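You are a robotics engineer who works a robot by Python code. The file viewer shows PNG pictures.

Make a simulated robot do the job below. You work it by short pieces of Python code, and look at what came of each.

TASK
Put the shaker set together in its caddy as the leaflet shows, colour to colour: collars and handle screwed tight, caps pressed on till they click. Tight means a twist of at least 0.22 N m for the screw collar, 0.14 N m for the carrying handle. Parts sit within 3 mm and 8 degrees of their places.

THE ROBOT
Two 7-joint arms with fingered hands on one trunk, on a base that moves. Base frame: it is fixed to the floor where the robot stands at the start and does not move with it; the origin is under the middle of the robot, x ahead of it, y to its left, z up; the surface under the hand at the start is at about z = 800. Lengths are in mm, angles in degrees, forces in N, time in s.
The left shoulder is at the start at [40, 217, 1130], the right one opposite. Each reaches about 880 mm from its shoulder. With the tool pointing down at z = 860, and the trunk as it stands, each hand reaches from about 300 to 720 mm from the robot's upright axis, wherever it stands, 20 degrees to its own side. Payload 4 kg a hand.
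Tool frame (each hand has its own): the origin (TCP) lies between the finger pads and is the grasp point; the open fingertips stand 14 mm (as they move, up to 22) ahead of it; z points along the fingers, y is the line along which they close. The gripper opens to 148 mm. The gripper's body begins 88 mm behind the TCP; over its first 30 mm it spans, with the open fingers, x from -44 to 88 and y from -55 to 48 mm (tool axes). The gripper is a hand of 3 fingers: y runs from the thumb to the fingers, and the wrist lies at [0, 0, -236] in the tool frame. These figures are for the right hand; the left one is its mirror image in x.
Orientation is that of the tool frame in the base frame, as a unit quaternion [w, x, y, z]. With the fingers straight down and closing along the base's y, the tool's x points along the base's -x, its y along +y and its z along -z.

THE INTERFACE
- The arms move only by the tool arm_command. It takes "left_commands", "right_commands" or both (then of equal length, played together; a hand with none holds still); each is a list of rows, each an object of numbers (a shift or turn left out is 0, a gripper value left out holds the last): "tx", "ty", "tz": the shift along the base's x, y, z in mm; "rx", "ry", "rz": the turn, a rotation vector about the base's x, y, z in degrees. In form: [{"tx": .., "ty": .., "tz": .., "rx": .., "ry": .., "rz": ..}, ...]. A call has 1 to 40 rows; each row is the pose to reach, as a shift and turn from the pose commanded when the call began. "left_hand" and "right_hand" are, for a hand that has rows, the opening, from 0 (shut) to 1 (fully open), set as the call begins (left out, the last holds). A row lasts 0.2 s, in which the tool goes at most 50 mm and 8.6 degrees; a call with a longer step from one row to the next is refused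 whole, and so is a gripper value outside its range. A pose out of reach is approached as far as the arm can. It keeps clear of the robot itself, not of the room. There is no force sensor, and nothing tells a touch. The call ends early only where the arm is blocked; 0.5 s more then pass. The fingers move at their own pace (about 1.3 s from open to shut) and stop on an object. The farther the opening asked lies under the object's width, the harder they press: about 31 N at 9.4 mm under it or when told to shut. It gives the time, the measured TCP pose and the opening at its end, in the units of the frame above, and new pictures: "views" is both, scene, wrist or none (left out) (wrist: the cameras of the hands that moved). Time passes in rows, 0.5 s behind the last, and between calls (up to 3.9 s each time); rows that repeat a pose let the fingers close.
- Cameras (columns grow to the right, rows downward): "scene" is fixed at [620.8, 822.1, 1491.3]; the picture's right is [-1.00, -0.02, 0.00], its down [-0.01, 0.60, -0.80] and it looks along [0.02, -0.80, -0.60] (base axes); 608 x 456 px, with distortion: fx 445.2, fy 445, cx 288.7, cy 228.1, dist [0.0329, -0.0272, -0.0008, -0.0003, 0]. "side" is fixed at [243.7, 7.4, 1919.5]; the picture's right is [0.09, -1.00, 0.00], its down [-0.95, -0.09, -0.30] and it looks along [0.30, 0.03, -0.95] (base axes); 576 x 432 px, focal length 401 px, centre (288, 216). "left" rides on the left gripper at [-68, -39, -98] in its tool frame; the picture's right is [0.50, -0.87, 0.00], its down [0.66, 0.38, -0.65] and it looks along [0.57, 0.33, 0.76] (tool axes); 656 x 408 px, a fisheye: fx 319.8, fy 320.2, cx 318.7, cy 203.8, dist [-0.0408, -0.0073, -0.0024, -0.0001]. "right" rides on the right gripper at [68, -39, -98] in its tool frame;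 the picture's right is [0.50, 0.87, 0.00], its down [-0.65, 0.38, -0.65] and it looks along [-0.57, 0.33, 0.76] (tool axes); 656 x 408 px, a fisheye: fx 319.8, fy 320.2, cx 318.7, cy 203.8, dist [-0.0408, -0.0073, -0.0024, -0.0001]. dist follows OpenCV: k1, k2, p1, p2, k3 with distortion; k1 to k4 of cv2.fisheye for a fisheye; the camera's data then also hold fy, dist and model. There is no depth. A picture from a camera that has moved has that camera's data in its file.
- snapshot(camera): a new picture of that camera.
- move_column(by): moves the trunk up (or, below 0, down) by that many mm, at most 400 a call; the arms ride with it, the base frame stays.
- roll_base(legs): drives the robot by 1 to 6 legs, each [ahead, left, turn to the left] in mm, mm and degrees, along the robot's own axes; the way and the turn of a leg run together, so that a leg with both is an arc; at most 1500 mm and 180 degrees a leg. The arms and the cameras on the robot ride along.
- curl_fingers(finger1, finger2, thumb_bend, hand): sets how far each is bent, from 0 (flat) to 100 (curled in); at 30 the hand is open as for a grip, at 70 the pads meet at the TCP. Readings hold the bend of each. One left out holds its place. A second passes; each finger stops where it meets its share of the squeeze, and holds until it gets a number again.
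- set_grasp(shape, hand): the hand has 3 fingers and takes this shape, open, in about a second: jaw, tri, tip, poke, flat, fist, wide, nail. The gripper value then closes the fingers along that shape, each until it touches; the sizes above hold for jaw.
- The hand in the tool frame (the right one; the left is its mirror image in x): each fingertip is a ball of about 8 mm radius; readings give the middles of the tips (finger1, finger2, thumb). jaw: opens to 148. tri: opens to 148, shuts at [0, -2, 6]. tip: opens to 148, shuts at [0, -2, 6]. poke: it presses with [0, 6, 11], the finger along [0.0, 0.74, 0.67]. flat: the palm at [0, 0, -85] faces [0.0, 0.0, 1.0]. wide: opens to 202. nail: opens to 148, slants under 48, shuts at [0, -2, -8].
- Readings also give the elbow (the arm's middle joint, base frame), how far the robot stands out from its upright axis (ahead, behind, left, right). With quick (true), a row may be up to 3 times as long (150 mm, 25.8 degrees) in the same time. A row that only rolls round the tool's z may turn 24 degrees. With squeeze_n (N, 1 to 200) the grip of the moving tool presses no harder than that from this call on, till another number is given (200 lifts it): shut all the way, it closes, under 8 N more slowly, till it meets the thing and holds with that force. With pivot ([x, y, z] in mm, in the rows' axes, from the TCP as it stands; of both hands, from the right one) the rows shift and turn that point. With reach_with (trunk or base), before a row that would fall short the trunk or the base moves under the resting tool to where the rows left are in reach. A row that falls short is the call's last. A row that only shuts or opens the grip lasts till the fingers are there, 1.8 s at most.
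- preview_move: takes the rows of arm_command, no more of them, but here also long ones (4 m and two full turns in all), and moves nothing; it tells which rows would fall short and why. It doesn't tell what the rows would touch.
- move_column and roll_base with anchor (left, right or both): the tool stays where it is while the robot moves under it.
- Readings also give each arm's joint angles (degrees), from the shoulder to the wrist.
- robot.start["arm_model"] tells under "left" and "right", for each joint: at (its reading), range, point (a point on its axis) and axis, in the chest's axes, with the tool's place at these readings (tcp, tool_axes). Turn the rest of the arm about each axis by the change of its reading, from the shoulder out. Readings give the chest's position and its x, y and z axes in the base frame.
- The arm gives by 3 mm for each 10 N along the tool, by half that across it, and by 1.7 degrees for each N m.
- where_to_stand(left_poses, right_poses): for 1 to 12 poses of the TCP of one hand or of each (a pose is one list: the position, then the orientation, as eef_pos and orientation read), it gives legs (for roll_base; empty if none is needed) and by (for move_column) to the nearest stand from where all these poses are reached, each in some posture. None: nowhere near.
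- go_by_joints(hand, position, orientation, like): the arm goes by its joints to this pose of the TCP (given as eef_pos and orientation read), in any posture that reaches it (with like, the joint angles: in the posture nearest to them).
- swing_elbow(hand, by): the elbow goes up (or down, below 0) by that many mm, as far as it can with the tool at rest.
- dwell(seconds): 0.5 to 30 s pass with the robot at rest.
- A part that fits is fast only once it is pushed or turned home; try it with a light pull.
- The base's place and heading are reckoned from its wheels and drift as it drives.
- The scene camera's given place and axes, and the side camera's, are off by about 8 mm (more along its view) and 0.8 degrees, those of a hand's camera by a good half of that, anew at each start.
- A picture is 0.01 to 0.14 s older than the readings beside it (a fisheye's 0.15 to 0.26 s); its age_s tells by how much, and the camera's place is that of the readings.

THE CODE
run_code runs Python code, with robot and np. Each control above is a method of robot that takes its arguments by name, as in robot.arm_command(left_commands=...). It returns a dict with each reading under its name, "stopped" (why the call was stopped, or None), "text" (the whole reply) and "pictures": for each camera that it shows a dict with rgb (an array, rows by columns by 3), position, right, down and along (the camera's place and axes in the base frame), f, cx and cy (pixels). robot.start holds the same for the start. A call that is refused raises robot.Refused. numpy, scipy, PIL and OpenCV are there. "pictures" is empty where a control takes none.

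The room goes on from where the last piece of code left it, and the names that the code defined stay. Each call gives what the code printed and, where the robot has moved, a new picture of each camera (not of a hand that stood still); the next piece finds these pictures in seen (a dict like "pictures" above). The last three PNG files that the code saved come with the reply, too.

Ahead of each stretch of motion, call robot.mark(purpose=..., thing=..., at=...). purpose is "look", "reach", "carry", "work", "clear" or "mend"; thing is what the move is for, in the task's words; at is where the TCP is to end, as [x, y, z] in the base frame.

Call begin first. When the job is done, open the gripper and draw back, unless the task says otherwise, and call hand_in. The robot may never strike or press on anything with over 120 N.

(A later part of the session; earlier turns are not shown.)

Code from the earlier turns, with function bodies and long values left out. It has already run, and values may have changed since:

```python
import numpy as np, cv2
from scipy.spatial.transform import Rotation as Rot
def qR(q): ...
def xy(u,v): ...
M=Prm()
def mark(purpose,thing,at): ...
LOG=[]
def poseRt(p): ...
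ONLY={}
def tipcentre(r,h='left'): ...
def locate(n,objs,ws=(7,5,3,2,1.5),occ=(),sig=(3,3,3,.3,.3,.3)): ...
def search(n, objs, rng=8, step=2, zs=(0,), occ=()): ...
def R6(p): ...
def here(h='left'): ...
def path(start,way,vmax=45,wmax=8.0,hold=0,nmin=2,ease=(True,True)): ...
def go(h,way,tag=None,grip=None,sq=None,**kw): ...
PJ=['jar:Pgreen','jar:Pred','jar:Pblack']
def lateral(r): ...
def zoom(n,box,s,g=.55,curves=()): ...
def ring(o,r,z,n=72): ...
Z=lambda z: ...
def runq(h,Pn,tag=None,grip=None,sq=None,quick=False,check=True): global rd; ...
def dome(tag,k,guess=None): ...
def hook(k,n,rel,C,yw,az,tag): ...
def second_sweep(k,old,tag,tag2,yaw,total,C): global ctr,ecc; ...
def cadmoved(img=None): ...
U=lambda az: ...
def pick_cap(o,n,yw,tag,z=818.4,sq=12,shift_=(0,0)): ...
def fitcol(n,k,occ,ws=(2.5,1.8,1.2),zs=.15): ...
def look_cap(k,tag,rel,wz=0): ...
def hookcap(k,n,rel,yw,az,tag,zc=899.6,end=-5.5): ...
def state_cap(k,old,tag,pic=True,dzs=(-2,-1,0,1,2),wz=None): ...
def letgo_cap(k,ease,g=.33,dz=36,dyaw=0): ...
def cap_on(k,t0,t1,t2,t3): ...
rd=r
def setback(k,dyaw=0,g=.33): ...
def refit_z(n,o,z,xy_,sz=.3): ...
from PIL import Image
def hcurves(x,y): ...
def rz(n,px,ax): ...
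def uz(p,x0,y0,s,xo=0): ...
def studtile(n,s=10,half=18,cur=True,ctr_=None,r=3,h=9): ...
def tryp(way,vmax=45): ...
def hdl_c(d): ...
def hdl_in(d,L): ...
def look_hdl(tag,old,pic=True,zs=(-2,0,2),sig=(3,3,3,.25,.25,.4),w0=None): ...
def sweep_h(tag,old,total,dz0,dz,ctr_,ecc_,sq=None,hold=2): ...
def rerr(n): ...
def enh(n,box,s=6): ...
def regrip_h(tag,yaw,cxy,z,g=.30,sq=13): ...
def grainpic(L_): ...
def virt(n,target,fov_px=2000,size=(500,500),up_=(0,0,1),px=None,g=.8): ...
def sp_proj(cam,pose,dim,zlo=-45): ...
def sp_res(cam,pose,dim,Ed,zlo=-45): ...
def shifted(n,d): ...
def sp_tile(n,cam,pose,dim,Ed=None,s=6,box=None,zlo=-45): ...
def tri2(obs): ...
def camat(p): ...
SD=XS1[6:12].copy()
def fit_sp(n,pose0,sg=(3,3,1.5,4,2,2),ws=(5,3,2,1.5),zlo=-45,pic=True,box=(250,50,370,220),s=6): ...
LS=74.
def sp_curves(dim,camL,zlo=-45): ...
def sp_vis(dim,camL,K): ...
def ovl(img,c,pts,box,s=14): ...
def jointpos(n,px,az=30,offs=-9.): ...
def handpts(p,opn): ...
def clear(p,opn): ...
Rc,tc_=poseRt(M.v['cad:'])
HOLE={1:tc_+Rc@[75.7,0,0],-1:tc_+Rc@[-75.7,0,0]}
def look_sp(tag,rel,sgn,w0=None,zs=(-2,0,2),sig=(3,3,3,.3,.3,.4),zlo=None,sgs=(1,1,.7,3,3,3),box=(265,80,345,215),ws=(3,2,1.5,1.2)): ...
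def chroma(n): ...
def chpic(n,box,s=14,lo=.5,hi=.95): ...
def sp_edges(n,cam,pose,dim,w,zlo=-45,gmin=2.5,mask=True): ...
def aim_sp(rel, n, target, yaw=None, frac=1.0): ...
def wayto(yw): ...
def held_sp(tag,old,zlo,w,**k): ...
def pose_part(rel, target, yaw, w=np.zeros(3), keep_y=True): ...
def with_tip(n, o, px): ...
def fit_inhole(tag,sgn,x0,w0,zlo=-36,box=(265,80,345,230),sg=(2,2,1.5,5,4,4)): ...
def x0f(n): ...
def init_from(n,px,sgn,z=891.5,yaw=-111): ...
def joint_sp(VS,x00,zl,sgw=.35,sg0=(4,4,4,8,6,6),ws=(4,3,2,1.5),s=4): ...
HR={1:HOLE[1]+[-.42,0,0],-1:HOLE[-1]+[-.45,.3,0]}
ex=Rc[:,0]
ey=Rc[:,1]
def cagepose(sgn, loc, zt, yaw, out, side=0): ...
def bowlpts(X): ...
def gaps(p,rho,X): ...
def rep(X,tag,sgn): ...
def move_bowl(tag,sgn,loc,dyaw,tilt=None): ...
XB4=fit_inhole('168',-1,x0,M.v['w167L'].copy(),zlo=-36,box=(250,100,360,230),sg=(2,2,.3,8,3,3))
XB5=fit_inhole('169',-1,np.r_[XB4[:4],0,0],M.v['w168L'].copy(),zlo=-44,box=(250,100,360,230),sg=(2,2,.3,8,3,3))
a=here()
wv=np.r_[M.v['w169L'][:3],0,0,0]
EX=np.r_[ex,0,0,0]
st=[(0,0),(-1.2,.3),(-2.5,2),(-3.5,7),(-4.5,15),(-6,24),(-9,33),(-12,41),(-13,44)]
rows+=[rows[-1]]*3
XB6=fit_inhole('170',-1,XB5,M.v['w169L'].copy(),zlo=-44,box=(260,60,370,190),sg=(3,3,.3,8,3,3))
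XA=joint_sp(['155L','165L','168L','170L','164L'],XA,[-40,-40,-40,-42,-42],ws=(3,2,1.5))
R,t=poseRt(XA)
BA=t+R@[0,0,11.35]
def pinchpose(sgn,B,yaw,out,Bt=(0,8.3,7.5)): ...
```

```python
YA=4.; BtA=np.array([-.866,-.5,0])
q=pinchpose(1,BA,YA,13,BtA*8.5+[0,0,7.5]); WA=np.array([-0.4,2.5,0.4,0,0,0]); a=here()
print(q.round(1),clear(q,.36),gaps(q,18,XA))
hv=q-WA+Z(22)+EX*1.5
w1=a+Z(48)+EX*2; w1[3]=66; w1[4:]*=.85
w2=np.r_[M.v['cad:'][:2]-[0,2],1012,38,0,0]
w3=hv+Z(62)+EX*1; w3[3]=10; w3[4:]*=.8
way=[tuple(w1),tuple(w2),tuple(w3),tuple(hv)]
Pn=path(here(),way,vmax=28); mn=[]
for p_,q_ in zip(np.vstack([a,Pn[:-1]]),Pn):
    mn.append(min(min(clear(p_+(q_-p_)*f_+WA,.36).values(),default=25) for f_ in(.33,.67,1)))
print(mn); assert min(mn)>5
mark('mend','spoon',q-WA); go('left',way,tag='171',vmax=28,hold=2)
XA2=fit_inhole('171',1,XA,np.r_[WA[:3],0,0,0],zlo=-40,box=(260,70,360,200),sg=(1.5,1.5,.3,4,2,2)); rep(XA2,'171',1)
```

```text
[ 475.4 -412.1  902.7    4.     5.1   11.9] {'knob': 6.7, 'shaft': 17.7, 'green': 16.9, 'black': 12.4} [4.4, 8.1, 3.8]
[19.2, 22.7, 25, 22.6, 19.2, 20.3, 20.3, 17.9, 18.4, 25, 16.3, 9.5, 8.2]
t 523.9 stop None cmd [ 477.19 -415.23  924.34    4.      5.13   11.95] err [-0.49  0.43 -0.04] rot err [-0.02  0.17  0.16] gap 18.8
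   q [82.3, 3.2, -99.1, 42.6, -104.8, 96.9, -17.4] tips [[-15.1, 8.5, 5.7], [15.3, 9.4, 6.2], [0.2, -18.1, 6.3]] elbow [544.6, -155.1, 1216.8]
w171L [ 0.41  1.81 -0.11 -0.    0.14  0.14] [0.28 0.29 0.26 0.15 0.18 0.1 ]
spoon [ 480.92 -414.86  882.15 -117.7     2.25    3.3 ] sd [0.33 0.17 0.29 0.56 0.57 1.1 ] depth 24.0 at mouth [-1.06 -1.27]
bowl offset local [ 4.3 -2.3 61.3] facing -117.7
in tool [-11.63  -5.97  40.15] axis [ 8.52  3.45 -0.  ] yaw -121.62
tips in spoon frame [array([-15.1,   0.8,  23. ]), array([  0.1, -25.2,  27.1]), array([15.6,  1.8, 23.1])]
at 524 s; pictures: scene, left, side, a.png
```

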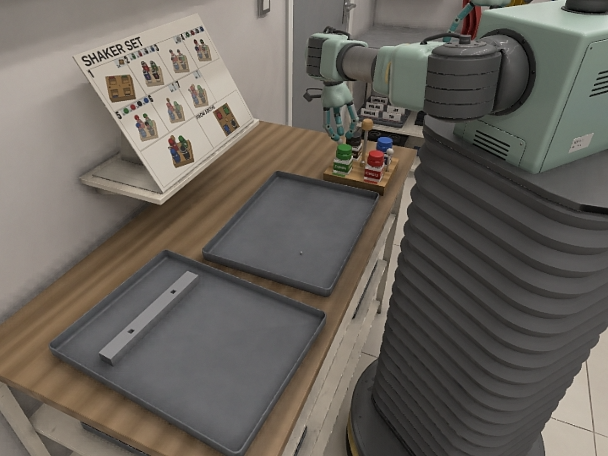

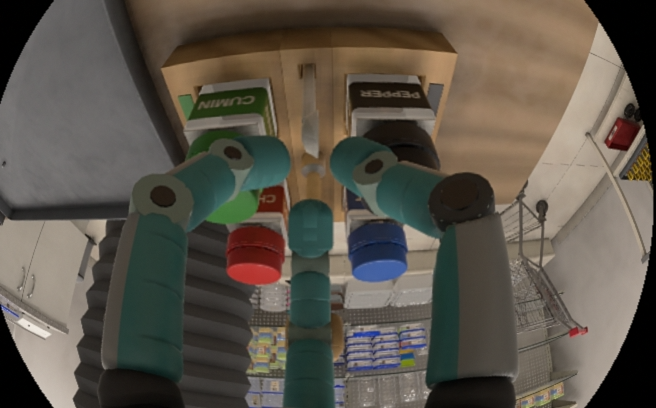

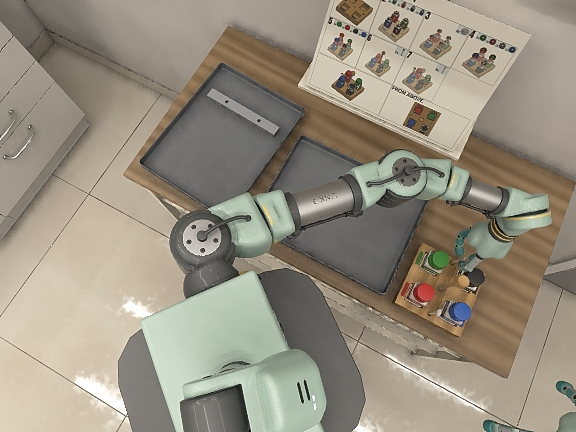

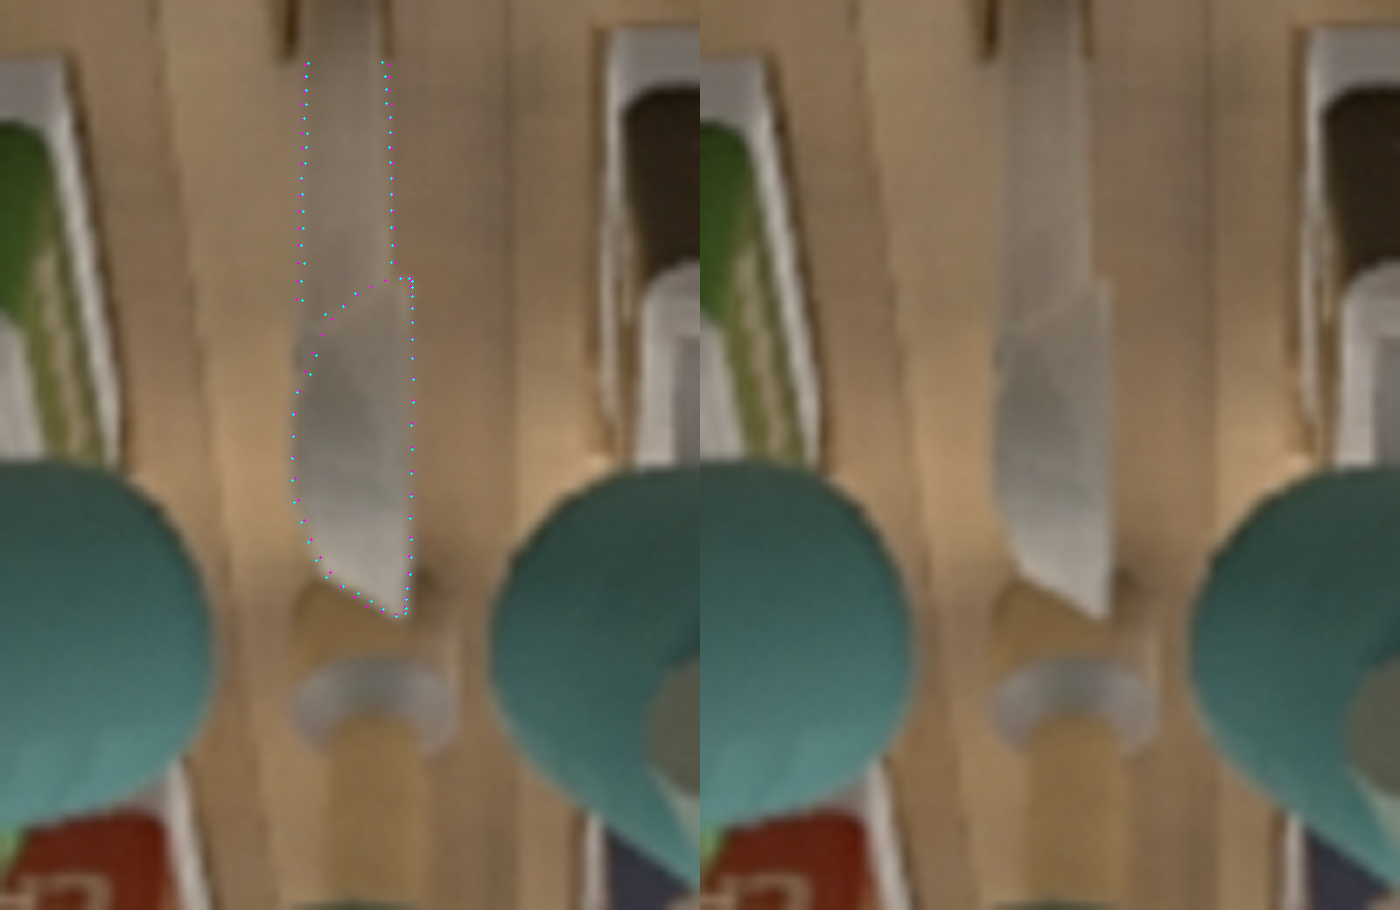

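```python
a=here(); t=a+Z(-21.5); t[:2]+=-ey[:2]*0.3*-1; wv=np.r_[M.v['w171L'][:3],0,0,0]
print(gaps(t+wv,18,XA2),clear(t+wv,.36))
go('left',[t],vmax=10)
runq('left',[t]*6,'172',grip=.05,sq=1.5); print(tipcentre(rd))
XA3=fit_inhole('172',1,XA2,M.v['w171L'].copy(),zlo=-44,box=(260,70,360,220),sg=(2,2,.3,5,3,3)); rep(XA3,'172',1)
```

```text
[4.7, 6.0, 3.6] {'knob': 9.2, 'shaft': 20.2, 'green': 18.1, 'black': 14.4}
t 525.1 stop None cmd [ 477.31 -414.95  902.84    4.      5.13   11.95] err [0.99 0.05 2.26] rot err [-0.02  0.17  0.16] gap 18.8
   q [80.3, 2.0, -99.3, 39.3, -104.8, 95.4, -18.9] tips [[-15.1, 8.5, 5.7], [15.3, 9.4, 6.2], [0.2, -18.1, 6.3]] elbow [536.5, -155.5, 1204.5]
t 526.7 stop None cmd [ 477.31 -414.95  902.84    4.      5.13   11.95] err [ 0.89 -0.05  2.16] rot err [-0.02  0.17  0.16] gap 6.9
   q [80.3, 1.9, -99.3, 39.3, -104.8, 95.4, -18.9] tips [[-9.7, 6.6, 6.1], [10.4, 6.5, 6.0], [-0.4, -11.7, 5.4]] elbow [536.5, -155.5, 1204.5]
(array([0.32, 0.18]), np.float64(11.899850872514211), np.float64(5.833333333333333))
w172L [ 0.81  1.41  0.82  0.09  0.19 -0.03] [0.23 0.26 0.23 0.15 0.17 0.11]
spoon [ 480.45 -414.8   882.17 -113.77    2.56    2.09] sd [0.32 0.18 0.29 0.64 0.38 0.71] depth 24.0 at mouth [-0.4  -0.93]
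bowl offset local [ 3.7 -2.6 61.3] facing -113.8
in tool [-6.54 -3.64 20.32] axis [ 9.78  3.33 -0.  ] yaw -117.42
tips in spoon frame [array([-10.9,   0.6,   2.7]), array([ -1.6, -16.8,   6.2]), array([9.6, 1. , 3.9])]
at 527 s; pictures: scene, left, side, a.png
```

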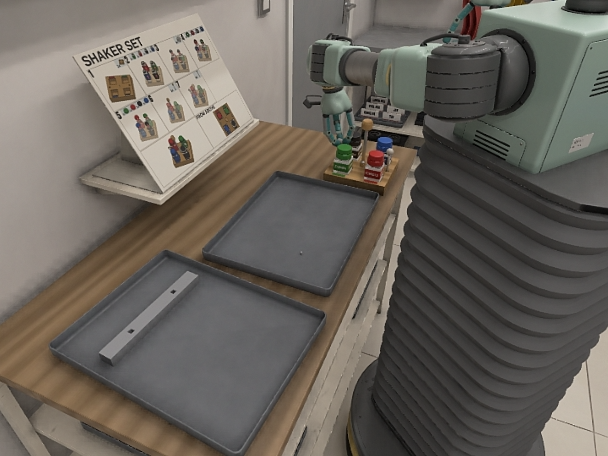

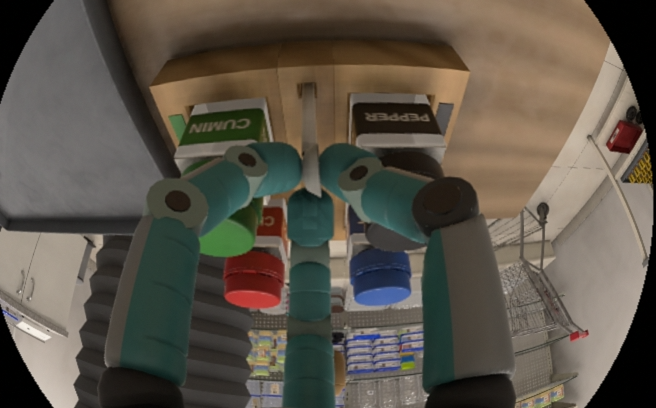

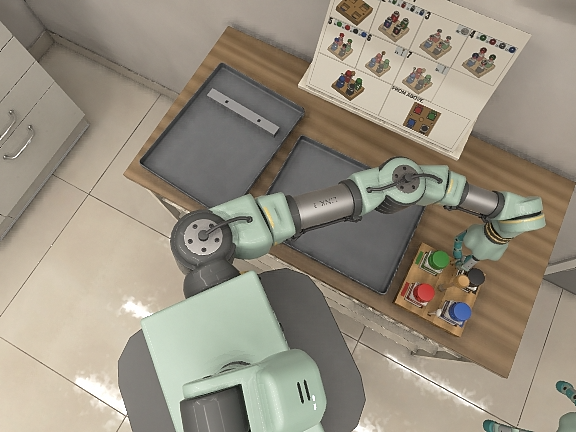

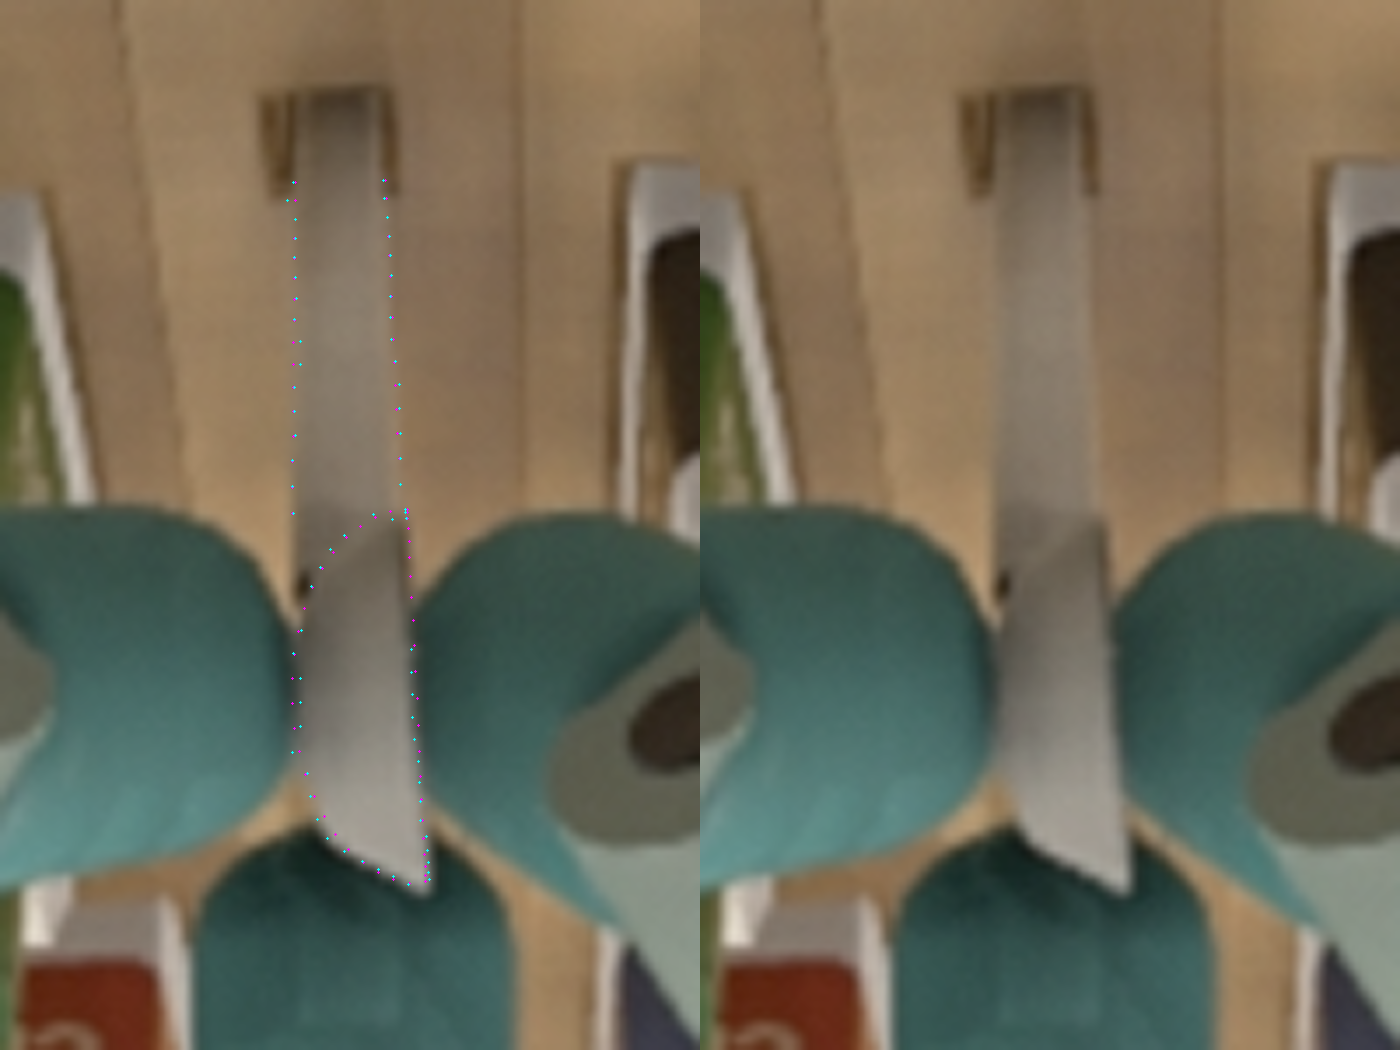

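```python
rows=move_bowl('172',1,(-0.5,-0.1),0); wv=np.r_[M.v['w172L'][:3],0,0,0]; print(clear(rows[-1]+wv,.05),clear(rows[-1]+wv,.36))
mark('mend','spoon',rows[-1]); runq('left',rows[1:]+[rows[-1]]*2,'173')
XA4=fit_inhole('173',1,np.r_[HR[1][:2],882.1,-114,0,0],M.v['w172L'].copy(),zlo=-44,box=(260,70,360,220),sg=(2,2,.3,5,3,3)); rep(XA4,'173',1)
```

```text
{'knob': 8.8, 'shaft': 19.8, 'green': 14.9, 'black': 12.5} {'knob': 5.7, 'shaft': 16.7, 'green': 14.6, 'black': 12.6}
t 528.2 stop None cmd [ 474.45 -411.04  902.99    4.      5.13   11.95] err [2.85 1.54 0.81] rot err [-0.02  0.17  0.16] gap 6.7
   q [80.3, 3.3, -99.1, 42.9, -105.1, 94.7, -16.4] tips [[-9.7, 6.6, 6.1], [9.7, 5.8, 7.1], [-0.4, -11.7, 5.4]] elbow [543.0, -154.9, 1203.8]
w173L [ 0.47  2.1   0.63  0.09  0.19 -0.08] [0.22 0.23 0.22 0.14 0.16 0.1 ]
spoon [ 477.93 -410.88  882.07 -114.6    -0.67   -1.05] sd [0.31 0.18 0.29 0.75 0.34 0.57] depth 24.1 at mouth [-0.03 -0.  ]
bowl offset local [-1.   0.4 61.2] facing -114.6
in tool [-7.16 -4.36 20.17] axis [12.6   6.73 -0.  ] yaw -118.54
tips in spoon frame [array([-10.9,   0.6,   3. ]), array([ -0.9, -15.8,   6.2]), array([9.6, 1.3, 3.6])]
at 528 s; pictures: scene, left, side, a.png
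```

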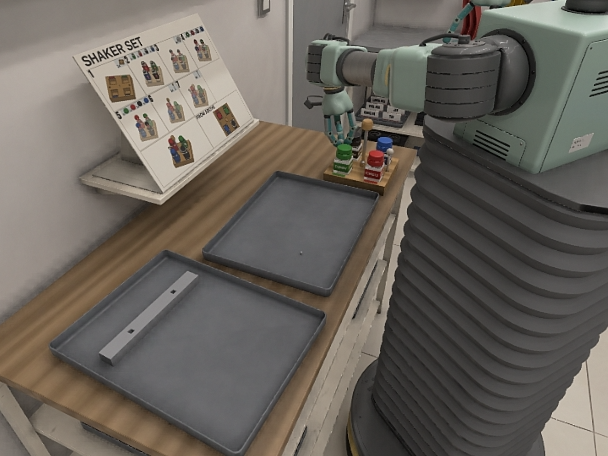

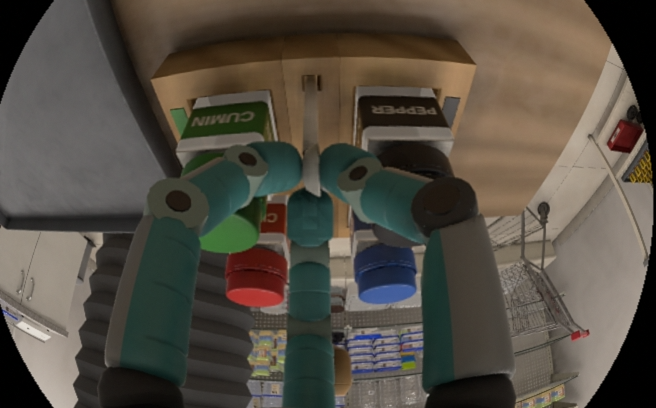

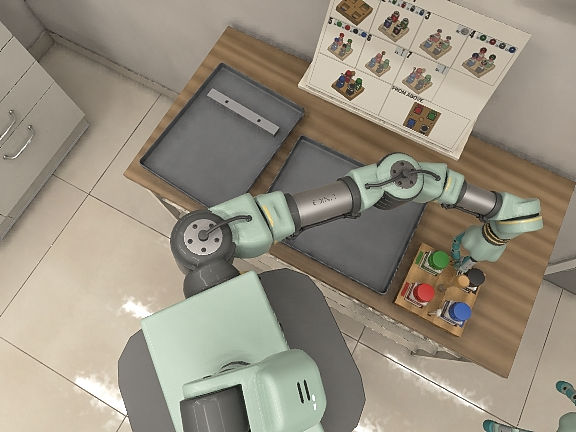

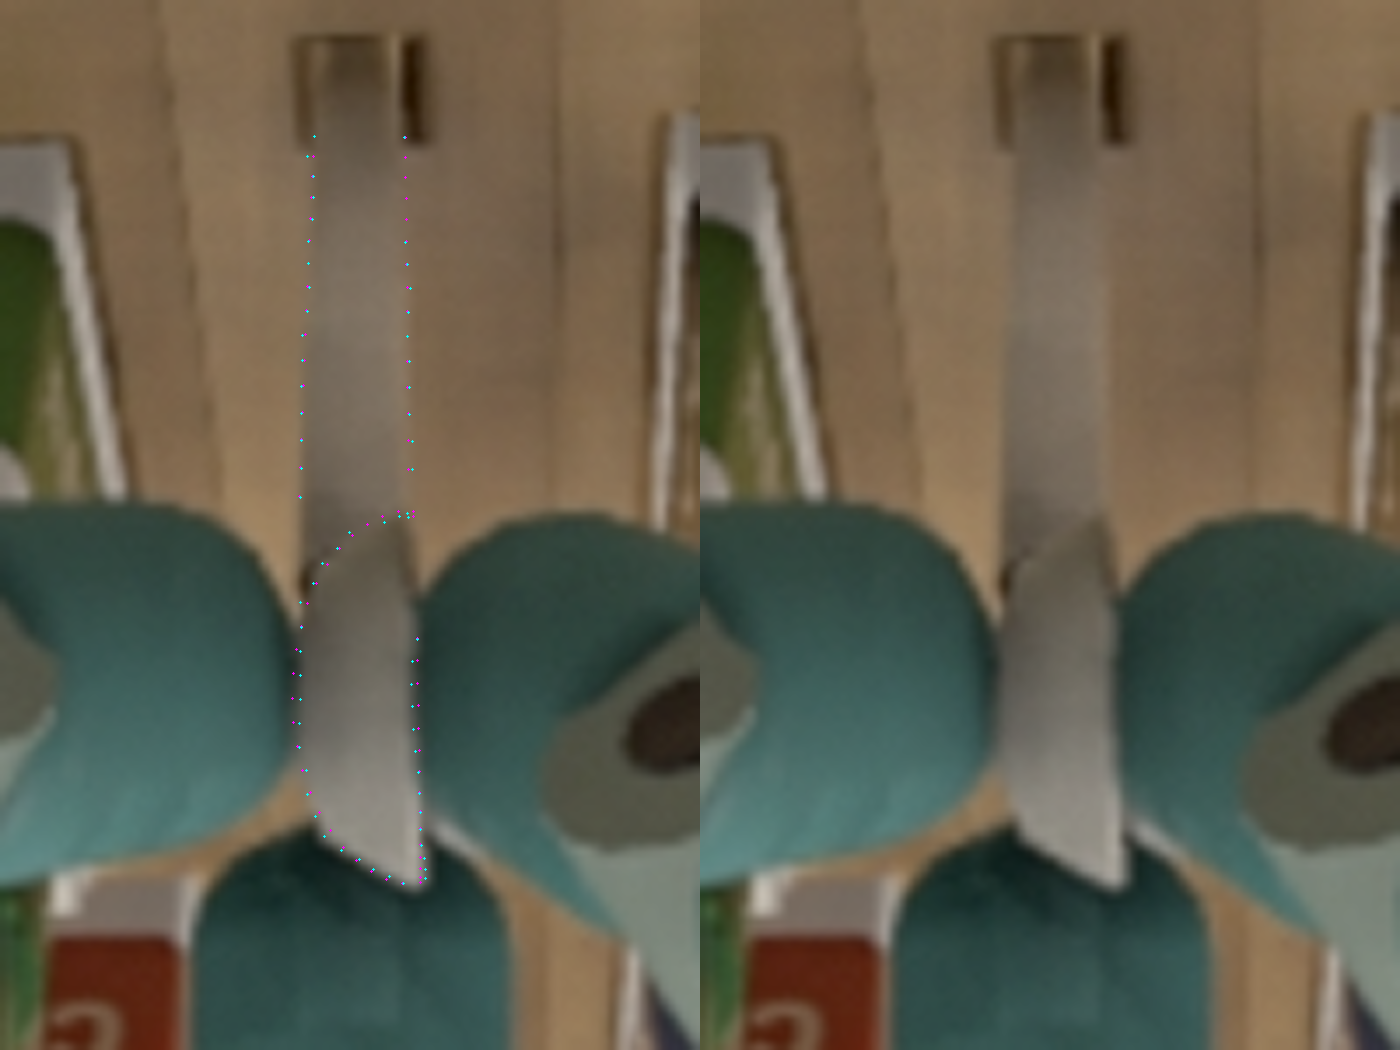

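```python
a=here(); mark('clear','spoon',a+Z(40)); runq('left',[a]*5,'174',grip=.09); print(tipcentre(rd))
XA5=fit_inhole('174',1,XA4,M.v['w173L'].copy(),zlo=-44,box=(260,70,360,220),sg=(2,2,.3,5,3,3)); rep(XA5,'174',1)
```

```text
t 529.6 stop None cmd [ 474.45 -411.04  902.99    4.      5.13   11.95] err [2.75 1.54 0.91] rot err [-0.02  0.17  0.16] gap 14.1
   q [80.4, 3.3, -99.1, 42.9, -105.1, 94.7, -16.4] tips [[-13.3, 7.5, 6.1], [13.4, 6.9, 5.8], [-0.7, -15.0, 5.9]] elbow [543.0, -154.9, 1203.8]
(array([-0.11,  0.11]), np.float64(15.120302599446076), np.float64(5.933333333333333))
w174L [ 0.64  2.11  1.03  0.08  0.26 -0.08] [0.21 0.24 0.22 0.14 0.16 0.1 ]
spoon [ 478.92 -411.14  882.08 -113.31   -0.41    0.1 ] sd [0.31 0.17 0.29 0.62 0.34 0.56] depth 24.1 at mouth [-0.09 -0.01]
bowl offset local [ 0.2  0.6 61.2] facing -113.3
in tool [-8.05 -4.71 20.34] axis [11.58  6.4  -0.  ] yaw -117.32
tips in spoon frame [array([-13.2,   2.4,   2.8]), array([ -0.4, -20.4,   8.4]), array([12.6,  1.6,  3. ])]
at 530 s; pictures: scene, left, side, a.png
```

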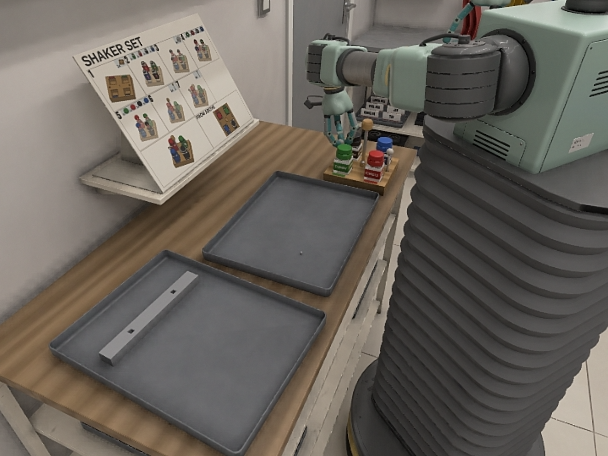

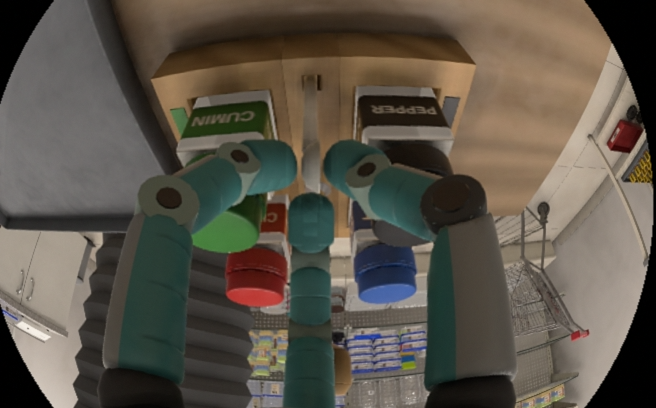

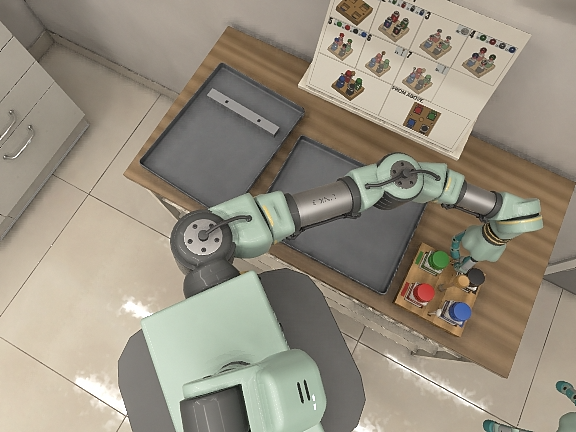

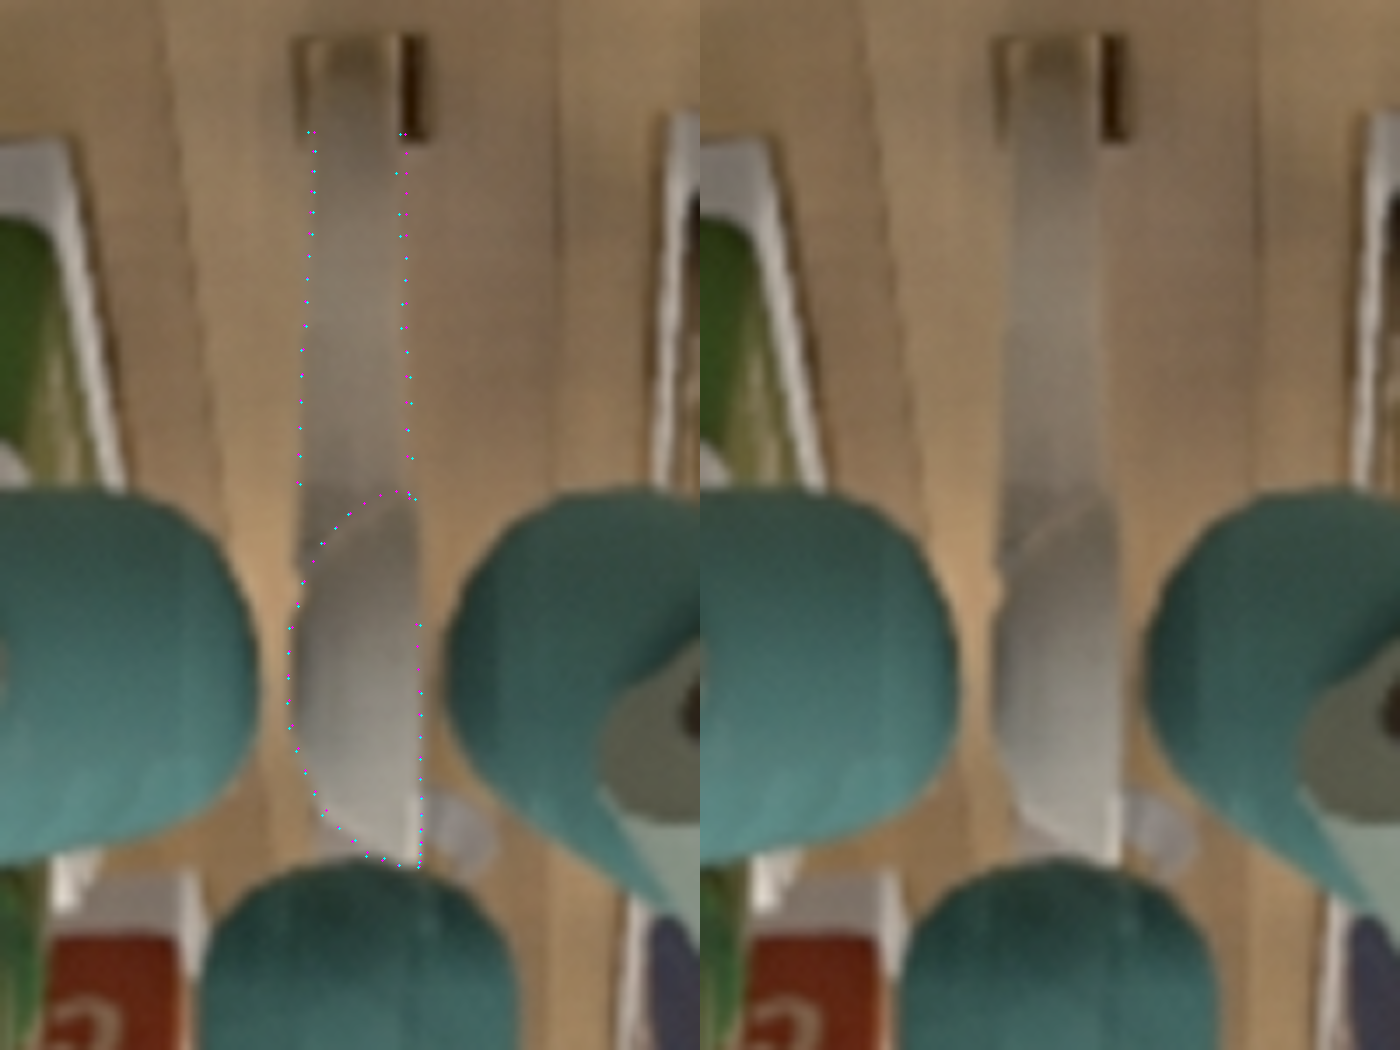

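```python
a=here(); wv=np.r_[M.v['w174L'][:3],0,0,0]
st=[(0,0),(.6,.3),(1.5,2),(2.5,8),(3.5,17),(6,30),(12,48),(21,68),(30,86),(35,96)]
for sx,dz in st[1:6]: print(sx,dz,clear(a+wv+EX*sx+Z(dz),.36),gaps(a+wv+EX*sx+Z(dz),18,XA5))
rows=[a+EX*sx+Z(dz) for sx,dz in st]
for i,r_ in enumerate(rows[6:]): r_[4:]*=(.93,.8,.66,.58)[i]
F=np.r_[xy(655,-90)[:2],1085,42,0,0]; mark('clear','shaker set',F)
runq('left',rows,grip=.14,sq=200)
go('left',[tuple(F)],tag='175',grip=1.0,hold=3)
n='175L'; M.v['w'+n][:3]=[0,2,0.5]
for j in PJ: ONLY[n,j]=['sh','l1','l2']
oc=['hdl:P']+[q for q in M.v if q[:5] in('col:P','cap:P')]
search(n,PJ+['cad:'],4,1,zs=(-2,0,2),occ=PJ+oc); locate(n,PJ+['cad:'],ws=(3,2,1.5),occ=oc,sig=(3,3,3,.3,.3,.4))
cs=[(ring('cap:P'+k,21.08,0,40),(255,0,255)) for k in('green','red','black','blue')]+[(ring('hdl:P',11.8,144.7,30),(255,0,255)),(ring('hdl:P',9,13.9,20),(255,0,255))]
for sgn in(1,-1):
    R,t=poseRt(np.r_[HR[sgn][:2],882.1,-113.2,0,0]); cs.append((sp_curves(SD,np.array([100.,0,100]))['rim'][0][::2]@R.T+t,(0,255,255)))
box=(200,70,430,300); Image.fromarray(np.hstack([zoom(n,box,4,.75,cs),zoom(n,box,4,.75)])).save('a.png')
```

```text
0.6 0.3 {'knob': 5.9, 'shaft': 16.9, 'green': 14.3, 'black': 13.1} [4.8, 6.4, 3.9]
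1.5 2 {'knob': 6.8, 'shaft': 17.9, 'green': 15.0, 'black': 14.0} [5.1, 6.2, 3.9]
2.5 8 {'knob': 7.8, 'shaft': 20.0, 'green': 15.7, 'black': 15.0} [7.0, 8.6, 4.0]
3.5 17 {'knob': 8.8, 'shaft': 23.8, 'green': 17.7, 'black': 17.5} [11.6, 14.4, 7.7]
6 30 {'knob': 11.9} [21.4, 24.3, 18.3]
t 532.5 stop None cmd [ 506.61 -424.85  998.98    4.      2.98    6.93] err [1.99 1.55 1.42] rot err [ 0.12 -0.05  0.13] gap 20.5
   q [90.9, 5.2, -101.2, 46.2, -105.7, 101.4, -17.3] tips [[-16.1, 9.0, 5.5], [16.6, 8.5, 5.8], [0.5, -18.0, 5.7]] elbow [557.2, -153.0, 1270.1]
t 535.2 stop None cmd [ 569.53 -335.8  1085.     42.      0.      0.  ] err [1.17 1.   1.6 ] rot err [ 0.07  0.15 -0.06] gap 147.2
   q [100.0, 26.0, -97.2, 80.4, -115.1, 107.5, 32.0] tips [[-70.6, 41.6, 6.9], [70.7, 40.7, 6.6], [-0.2, -81.5, 6.1]] elbow [655.0, -61.2, 1325.2]
w175L [0.85 1.76 0.15 0.08 0.17 0.03] [0.68 0.88 0.88 0.17 0.17 0.1 ]
at 535 s; pictures: scene, left, side, a.png
```

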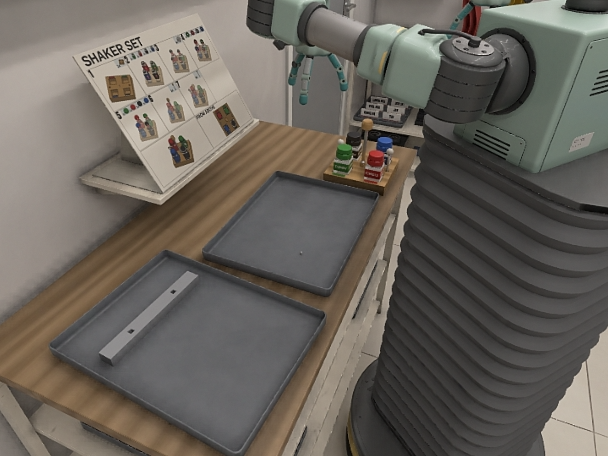

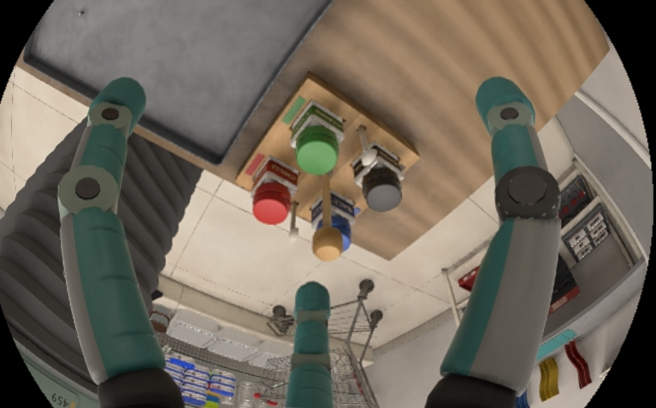

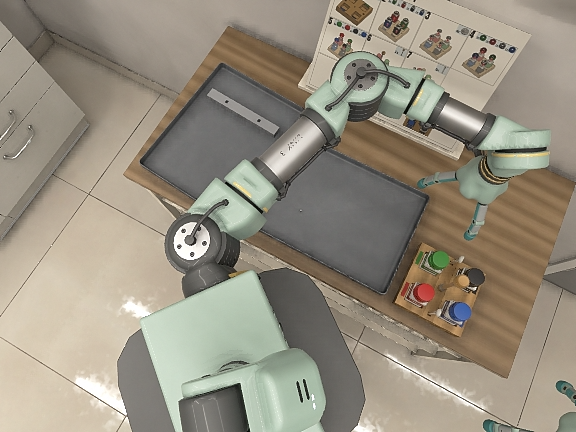

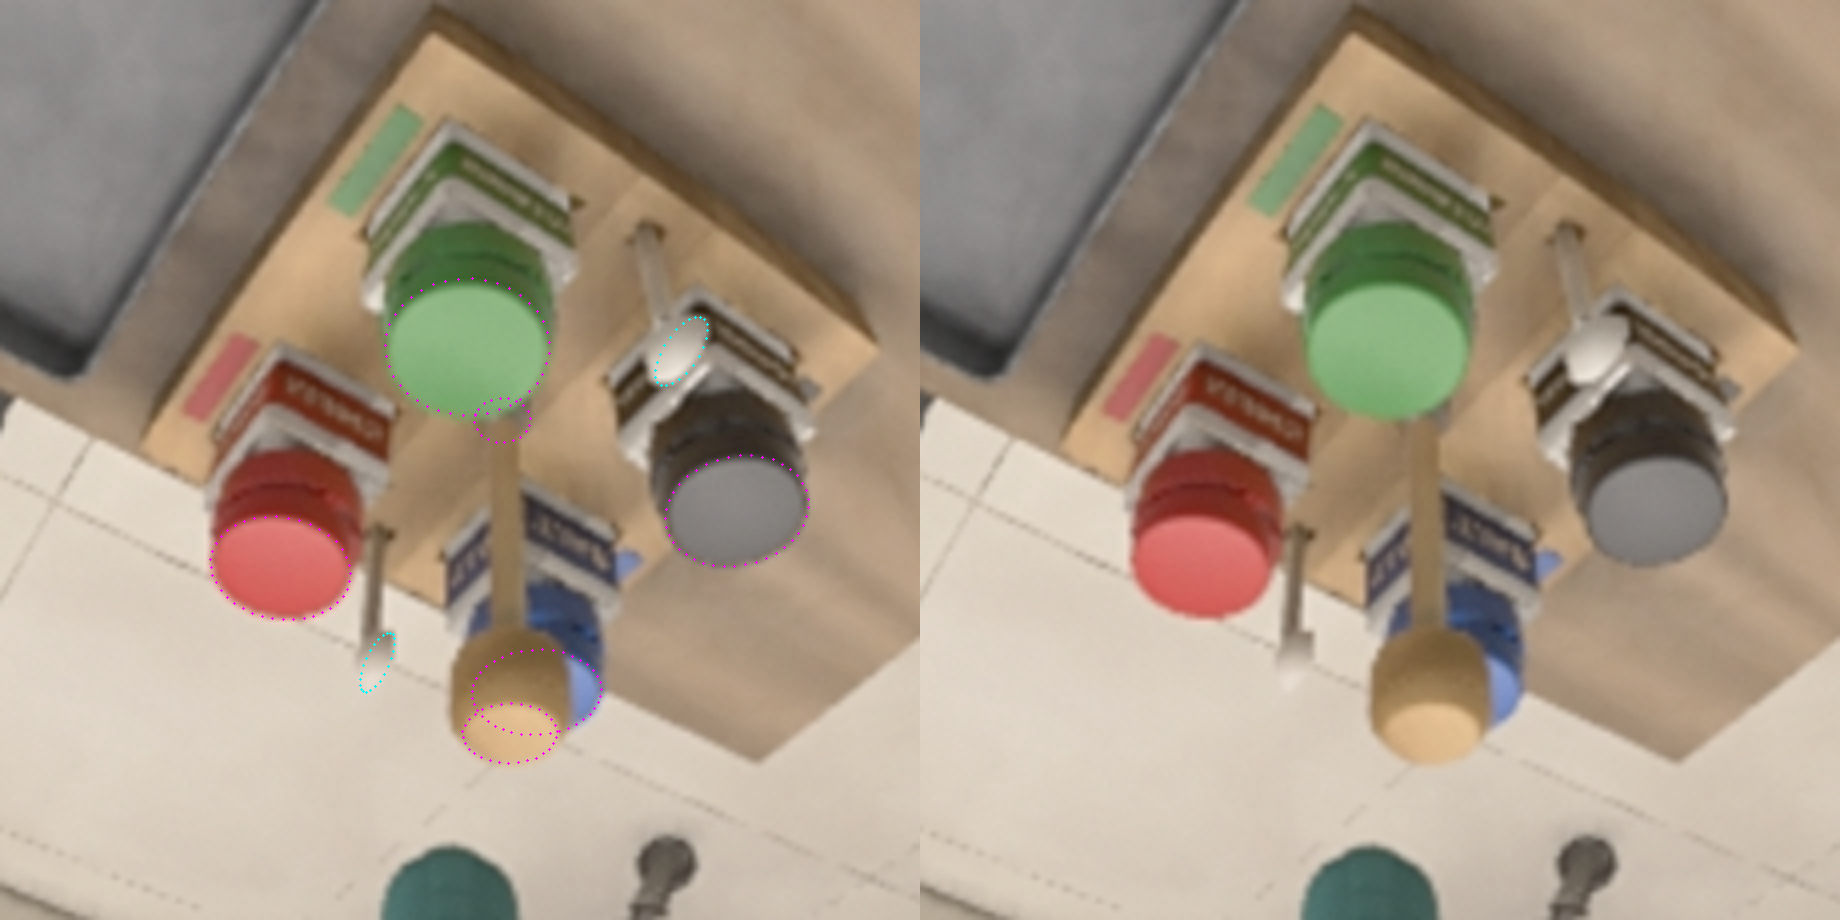

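```python
for i,(c_,r_) in enumerate(LOG):
    if 'left_orientation' not in r_ or 'tilt' not in c_: continue
    p6=np.r_[c_['p'],c_['yaw'],c_['tilt']]
    if not(885<p6[2]<900 and np.linalg.norm(p6[:2]-M.v['cad:'][:2])<75 and 40<r_['left_finger_gap']<48): continue
    e=Rot.from_matrix(qR(np.array(r_['left_orientation']))@R6(p6).T).as_rotvec(degrees=True)
    k=min(('green','red','black','blue'),key=lambda k:np.linalg.norm(M.v['col:P'+k][:2]-p6[:2]))
    if c_['yaw']<-40: print(k,'t',r_['t'],'yaw',round(c_['yaw']),'lag %.2f'%e[2],lateral(r_),r_['left_finger_gap'])
for sgn in(1,-1):
    X=fit_sp('175L',np.r_[HR[sgn][:2],882.1,-113,0,0],sg=(3,3,.3,4,1,1),ws=(2.5,1.5),zlo=-42,pic=False); R,t=poseRt(X); print(sgn,(Rc.T@(t+R@[0,0,11.35]-HR[sgn])).round(1))
```

```text
green t 190.5 yaw -107 lag 0.17 [-1.06, 0.27, 0.1] 43.3
green t 191.7 yaw -132 lag 0.01 [-1.06, 0.27, 0.1] 43.3
green t 193.2 yaw -174 lag 0.19 [-1.06, 0.27, 0.1] 43.3
green t 205.6 yaw -45 lag -0.28 [-0.94, 0.66, -0.1] 42.8
green t 206.9 yaw -80 lag 0.23 [-3.82, -2.9, -0.1] 42.2
green t 208.3 yaw -88 lag 0.75 [-2.56, -1.67, -0.1] 42.1
red t 230.9 yaw -172 lag 0.26 [-0.3, -0.61, 0.7] 43.9
red t 239.8 yaw -87 lag 0.08 [0.31, -0.59, 0.5] 43.4
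red t 241.4 yaw -117 lag 1.01 [-3.01, -2.35, 0.5] 43.7
black t 262.3 yaw -158 lag 0.01 [-0.45, 0.27, -0.5] 42.2
black t 273.0 yaw -101 lag 0.61 [-1.02, -3.31, 0.1] 42.9
black t 273.9 yaw -111 lag 1.46 [-1.02, -3.31, 0.1] 42.9
blue t 296.3 yaw -164 lag 0.10 [-0.44, 1.16, -0.2] 44.5
blue t 306.4 yaw -114 lag 0.74 [-2.58, 1.13, 0.6] 41.4
blue t 307.6 yaw -122 lag 1.33 [-0.53, 0.14, 0.6] 41.6
spoon [ 478.92 -410.87  882.09 -116.68    0.26    0.36] sd [0.36 0.22 0.3  1.93 0.52 0.93] n {'rim': 23, 'back': 20, 's-1': 13, 's1': 16}
1 [ 0.2  0.7 61.2]
spoon [ 339.82 -351.89  882.06 -109.44    0.02   -0.02] sd [0.58 0.16 0.3  2.07 0.43 0.98] n {'rim': 21, 'back': 19, 's-1': 16, 's1': 16}
-1 [ 0.6 -0.2 61.2]
at 535 s; pictures: none, as the robot has not moved
```

Request:
hand_in()

```text
Handed in.
```

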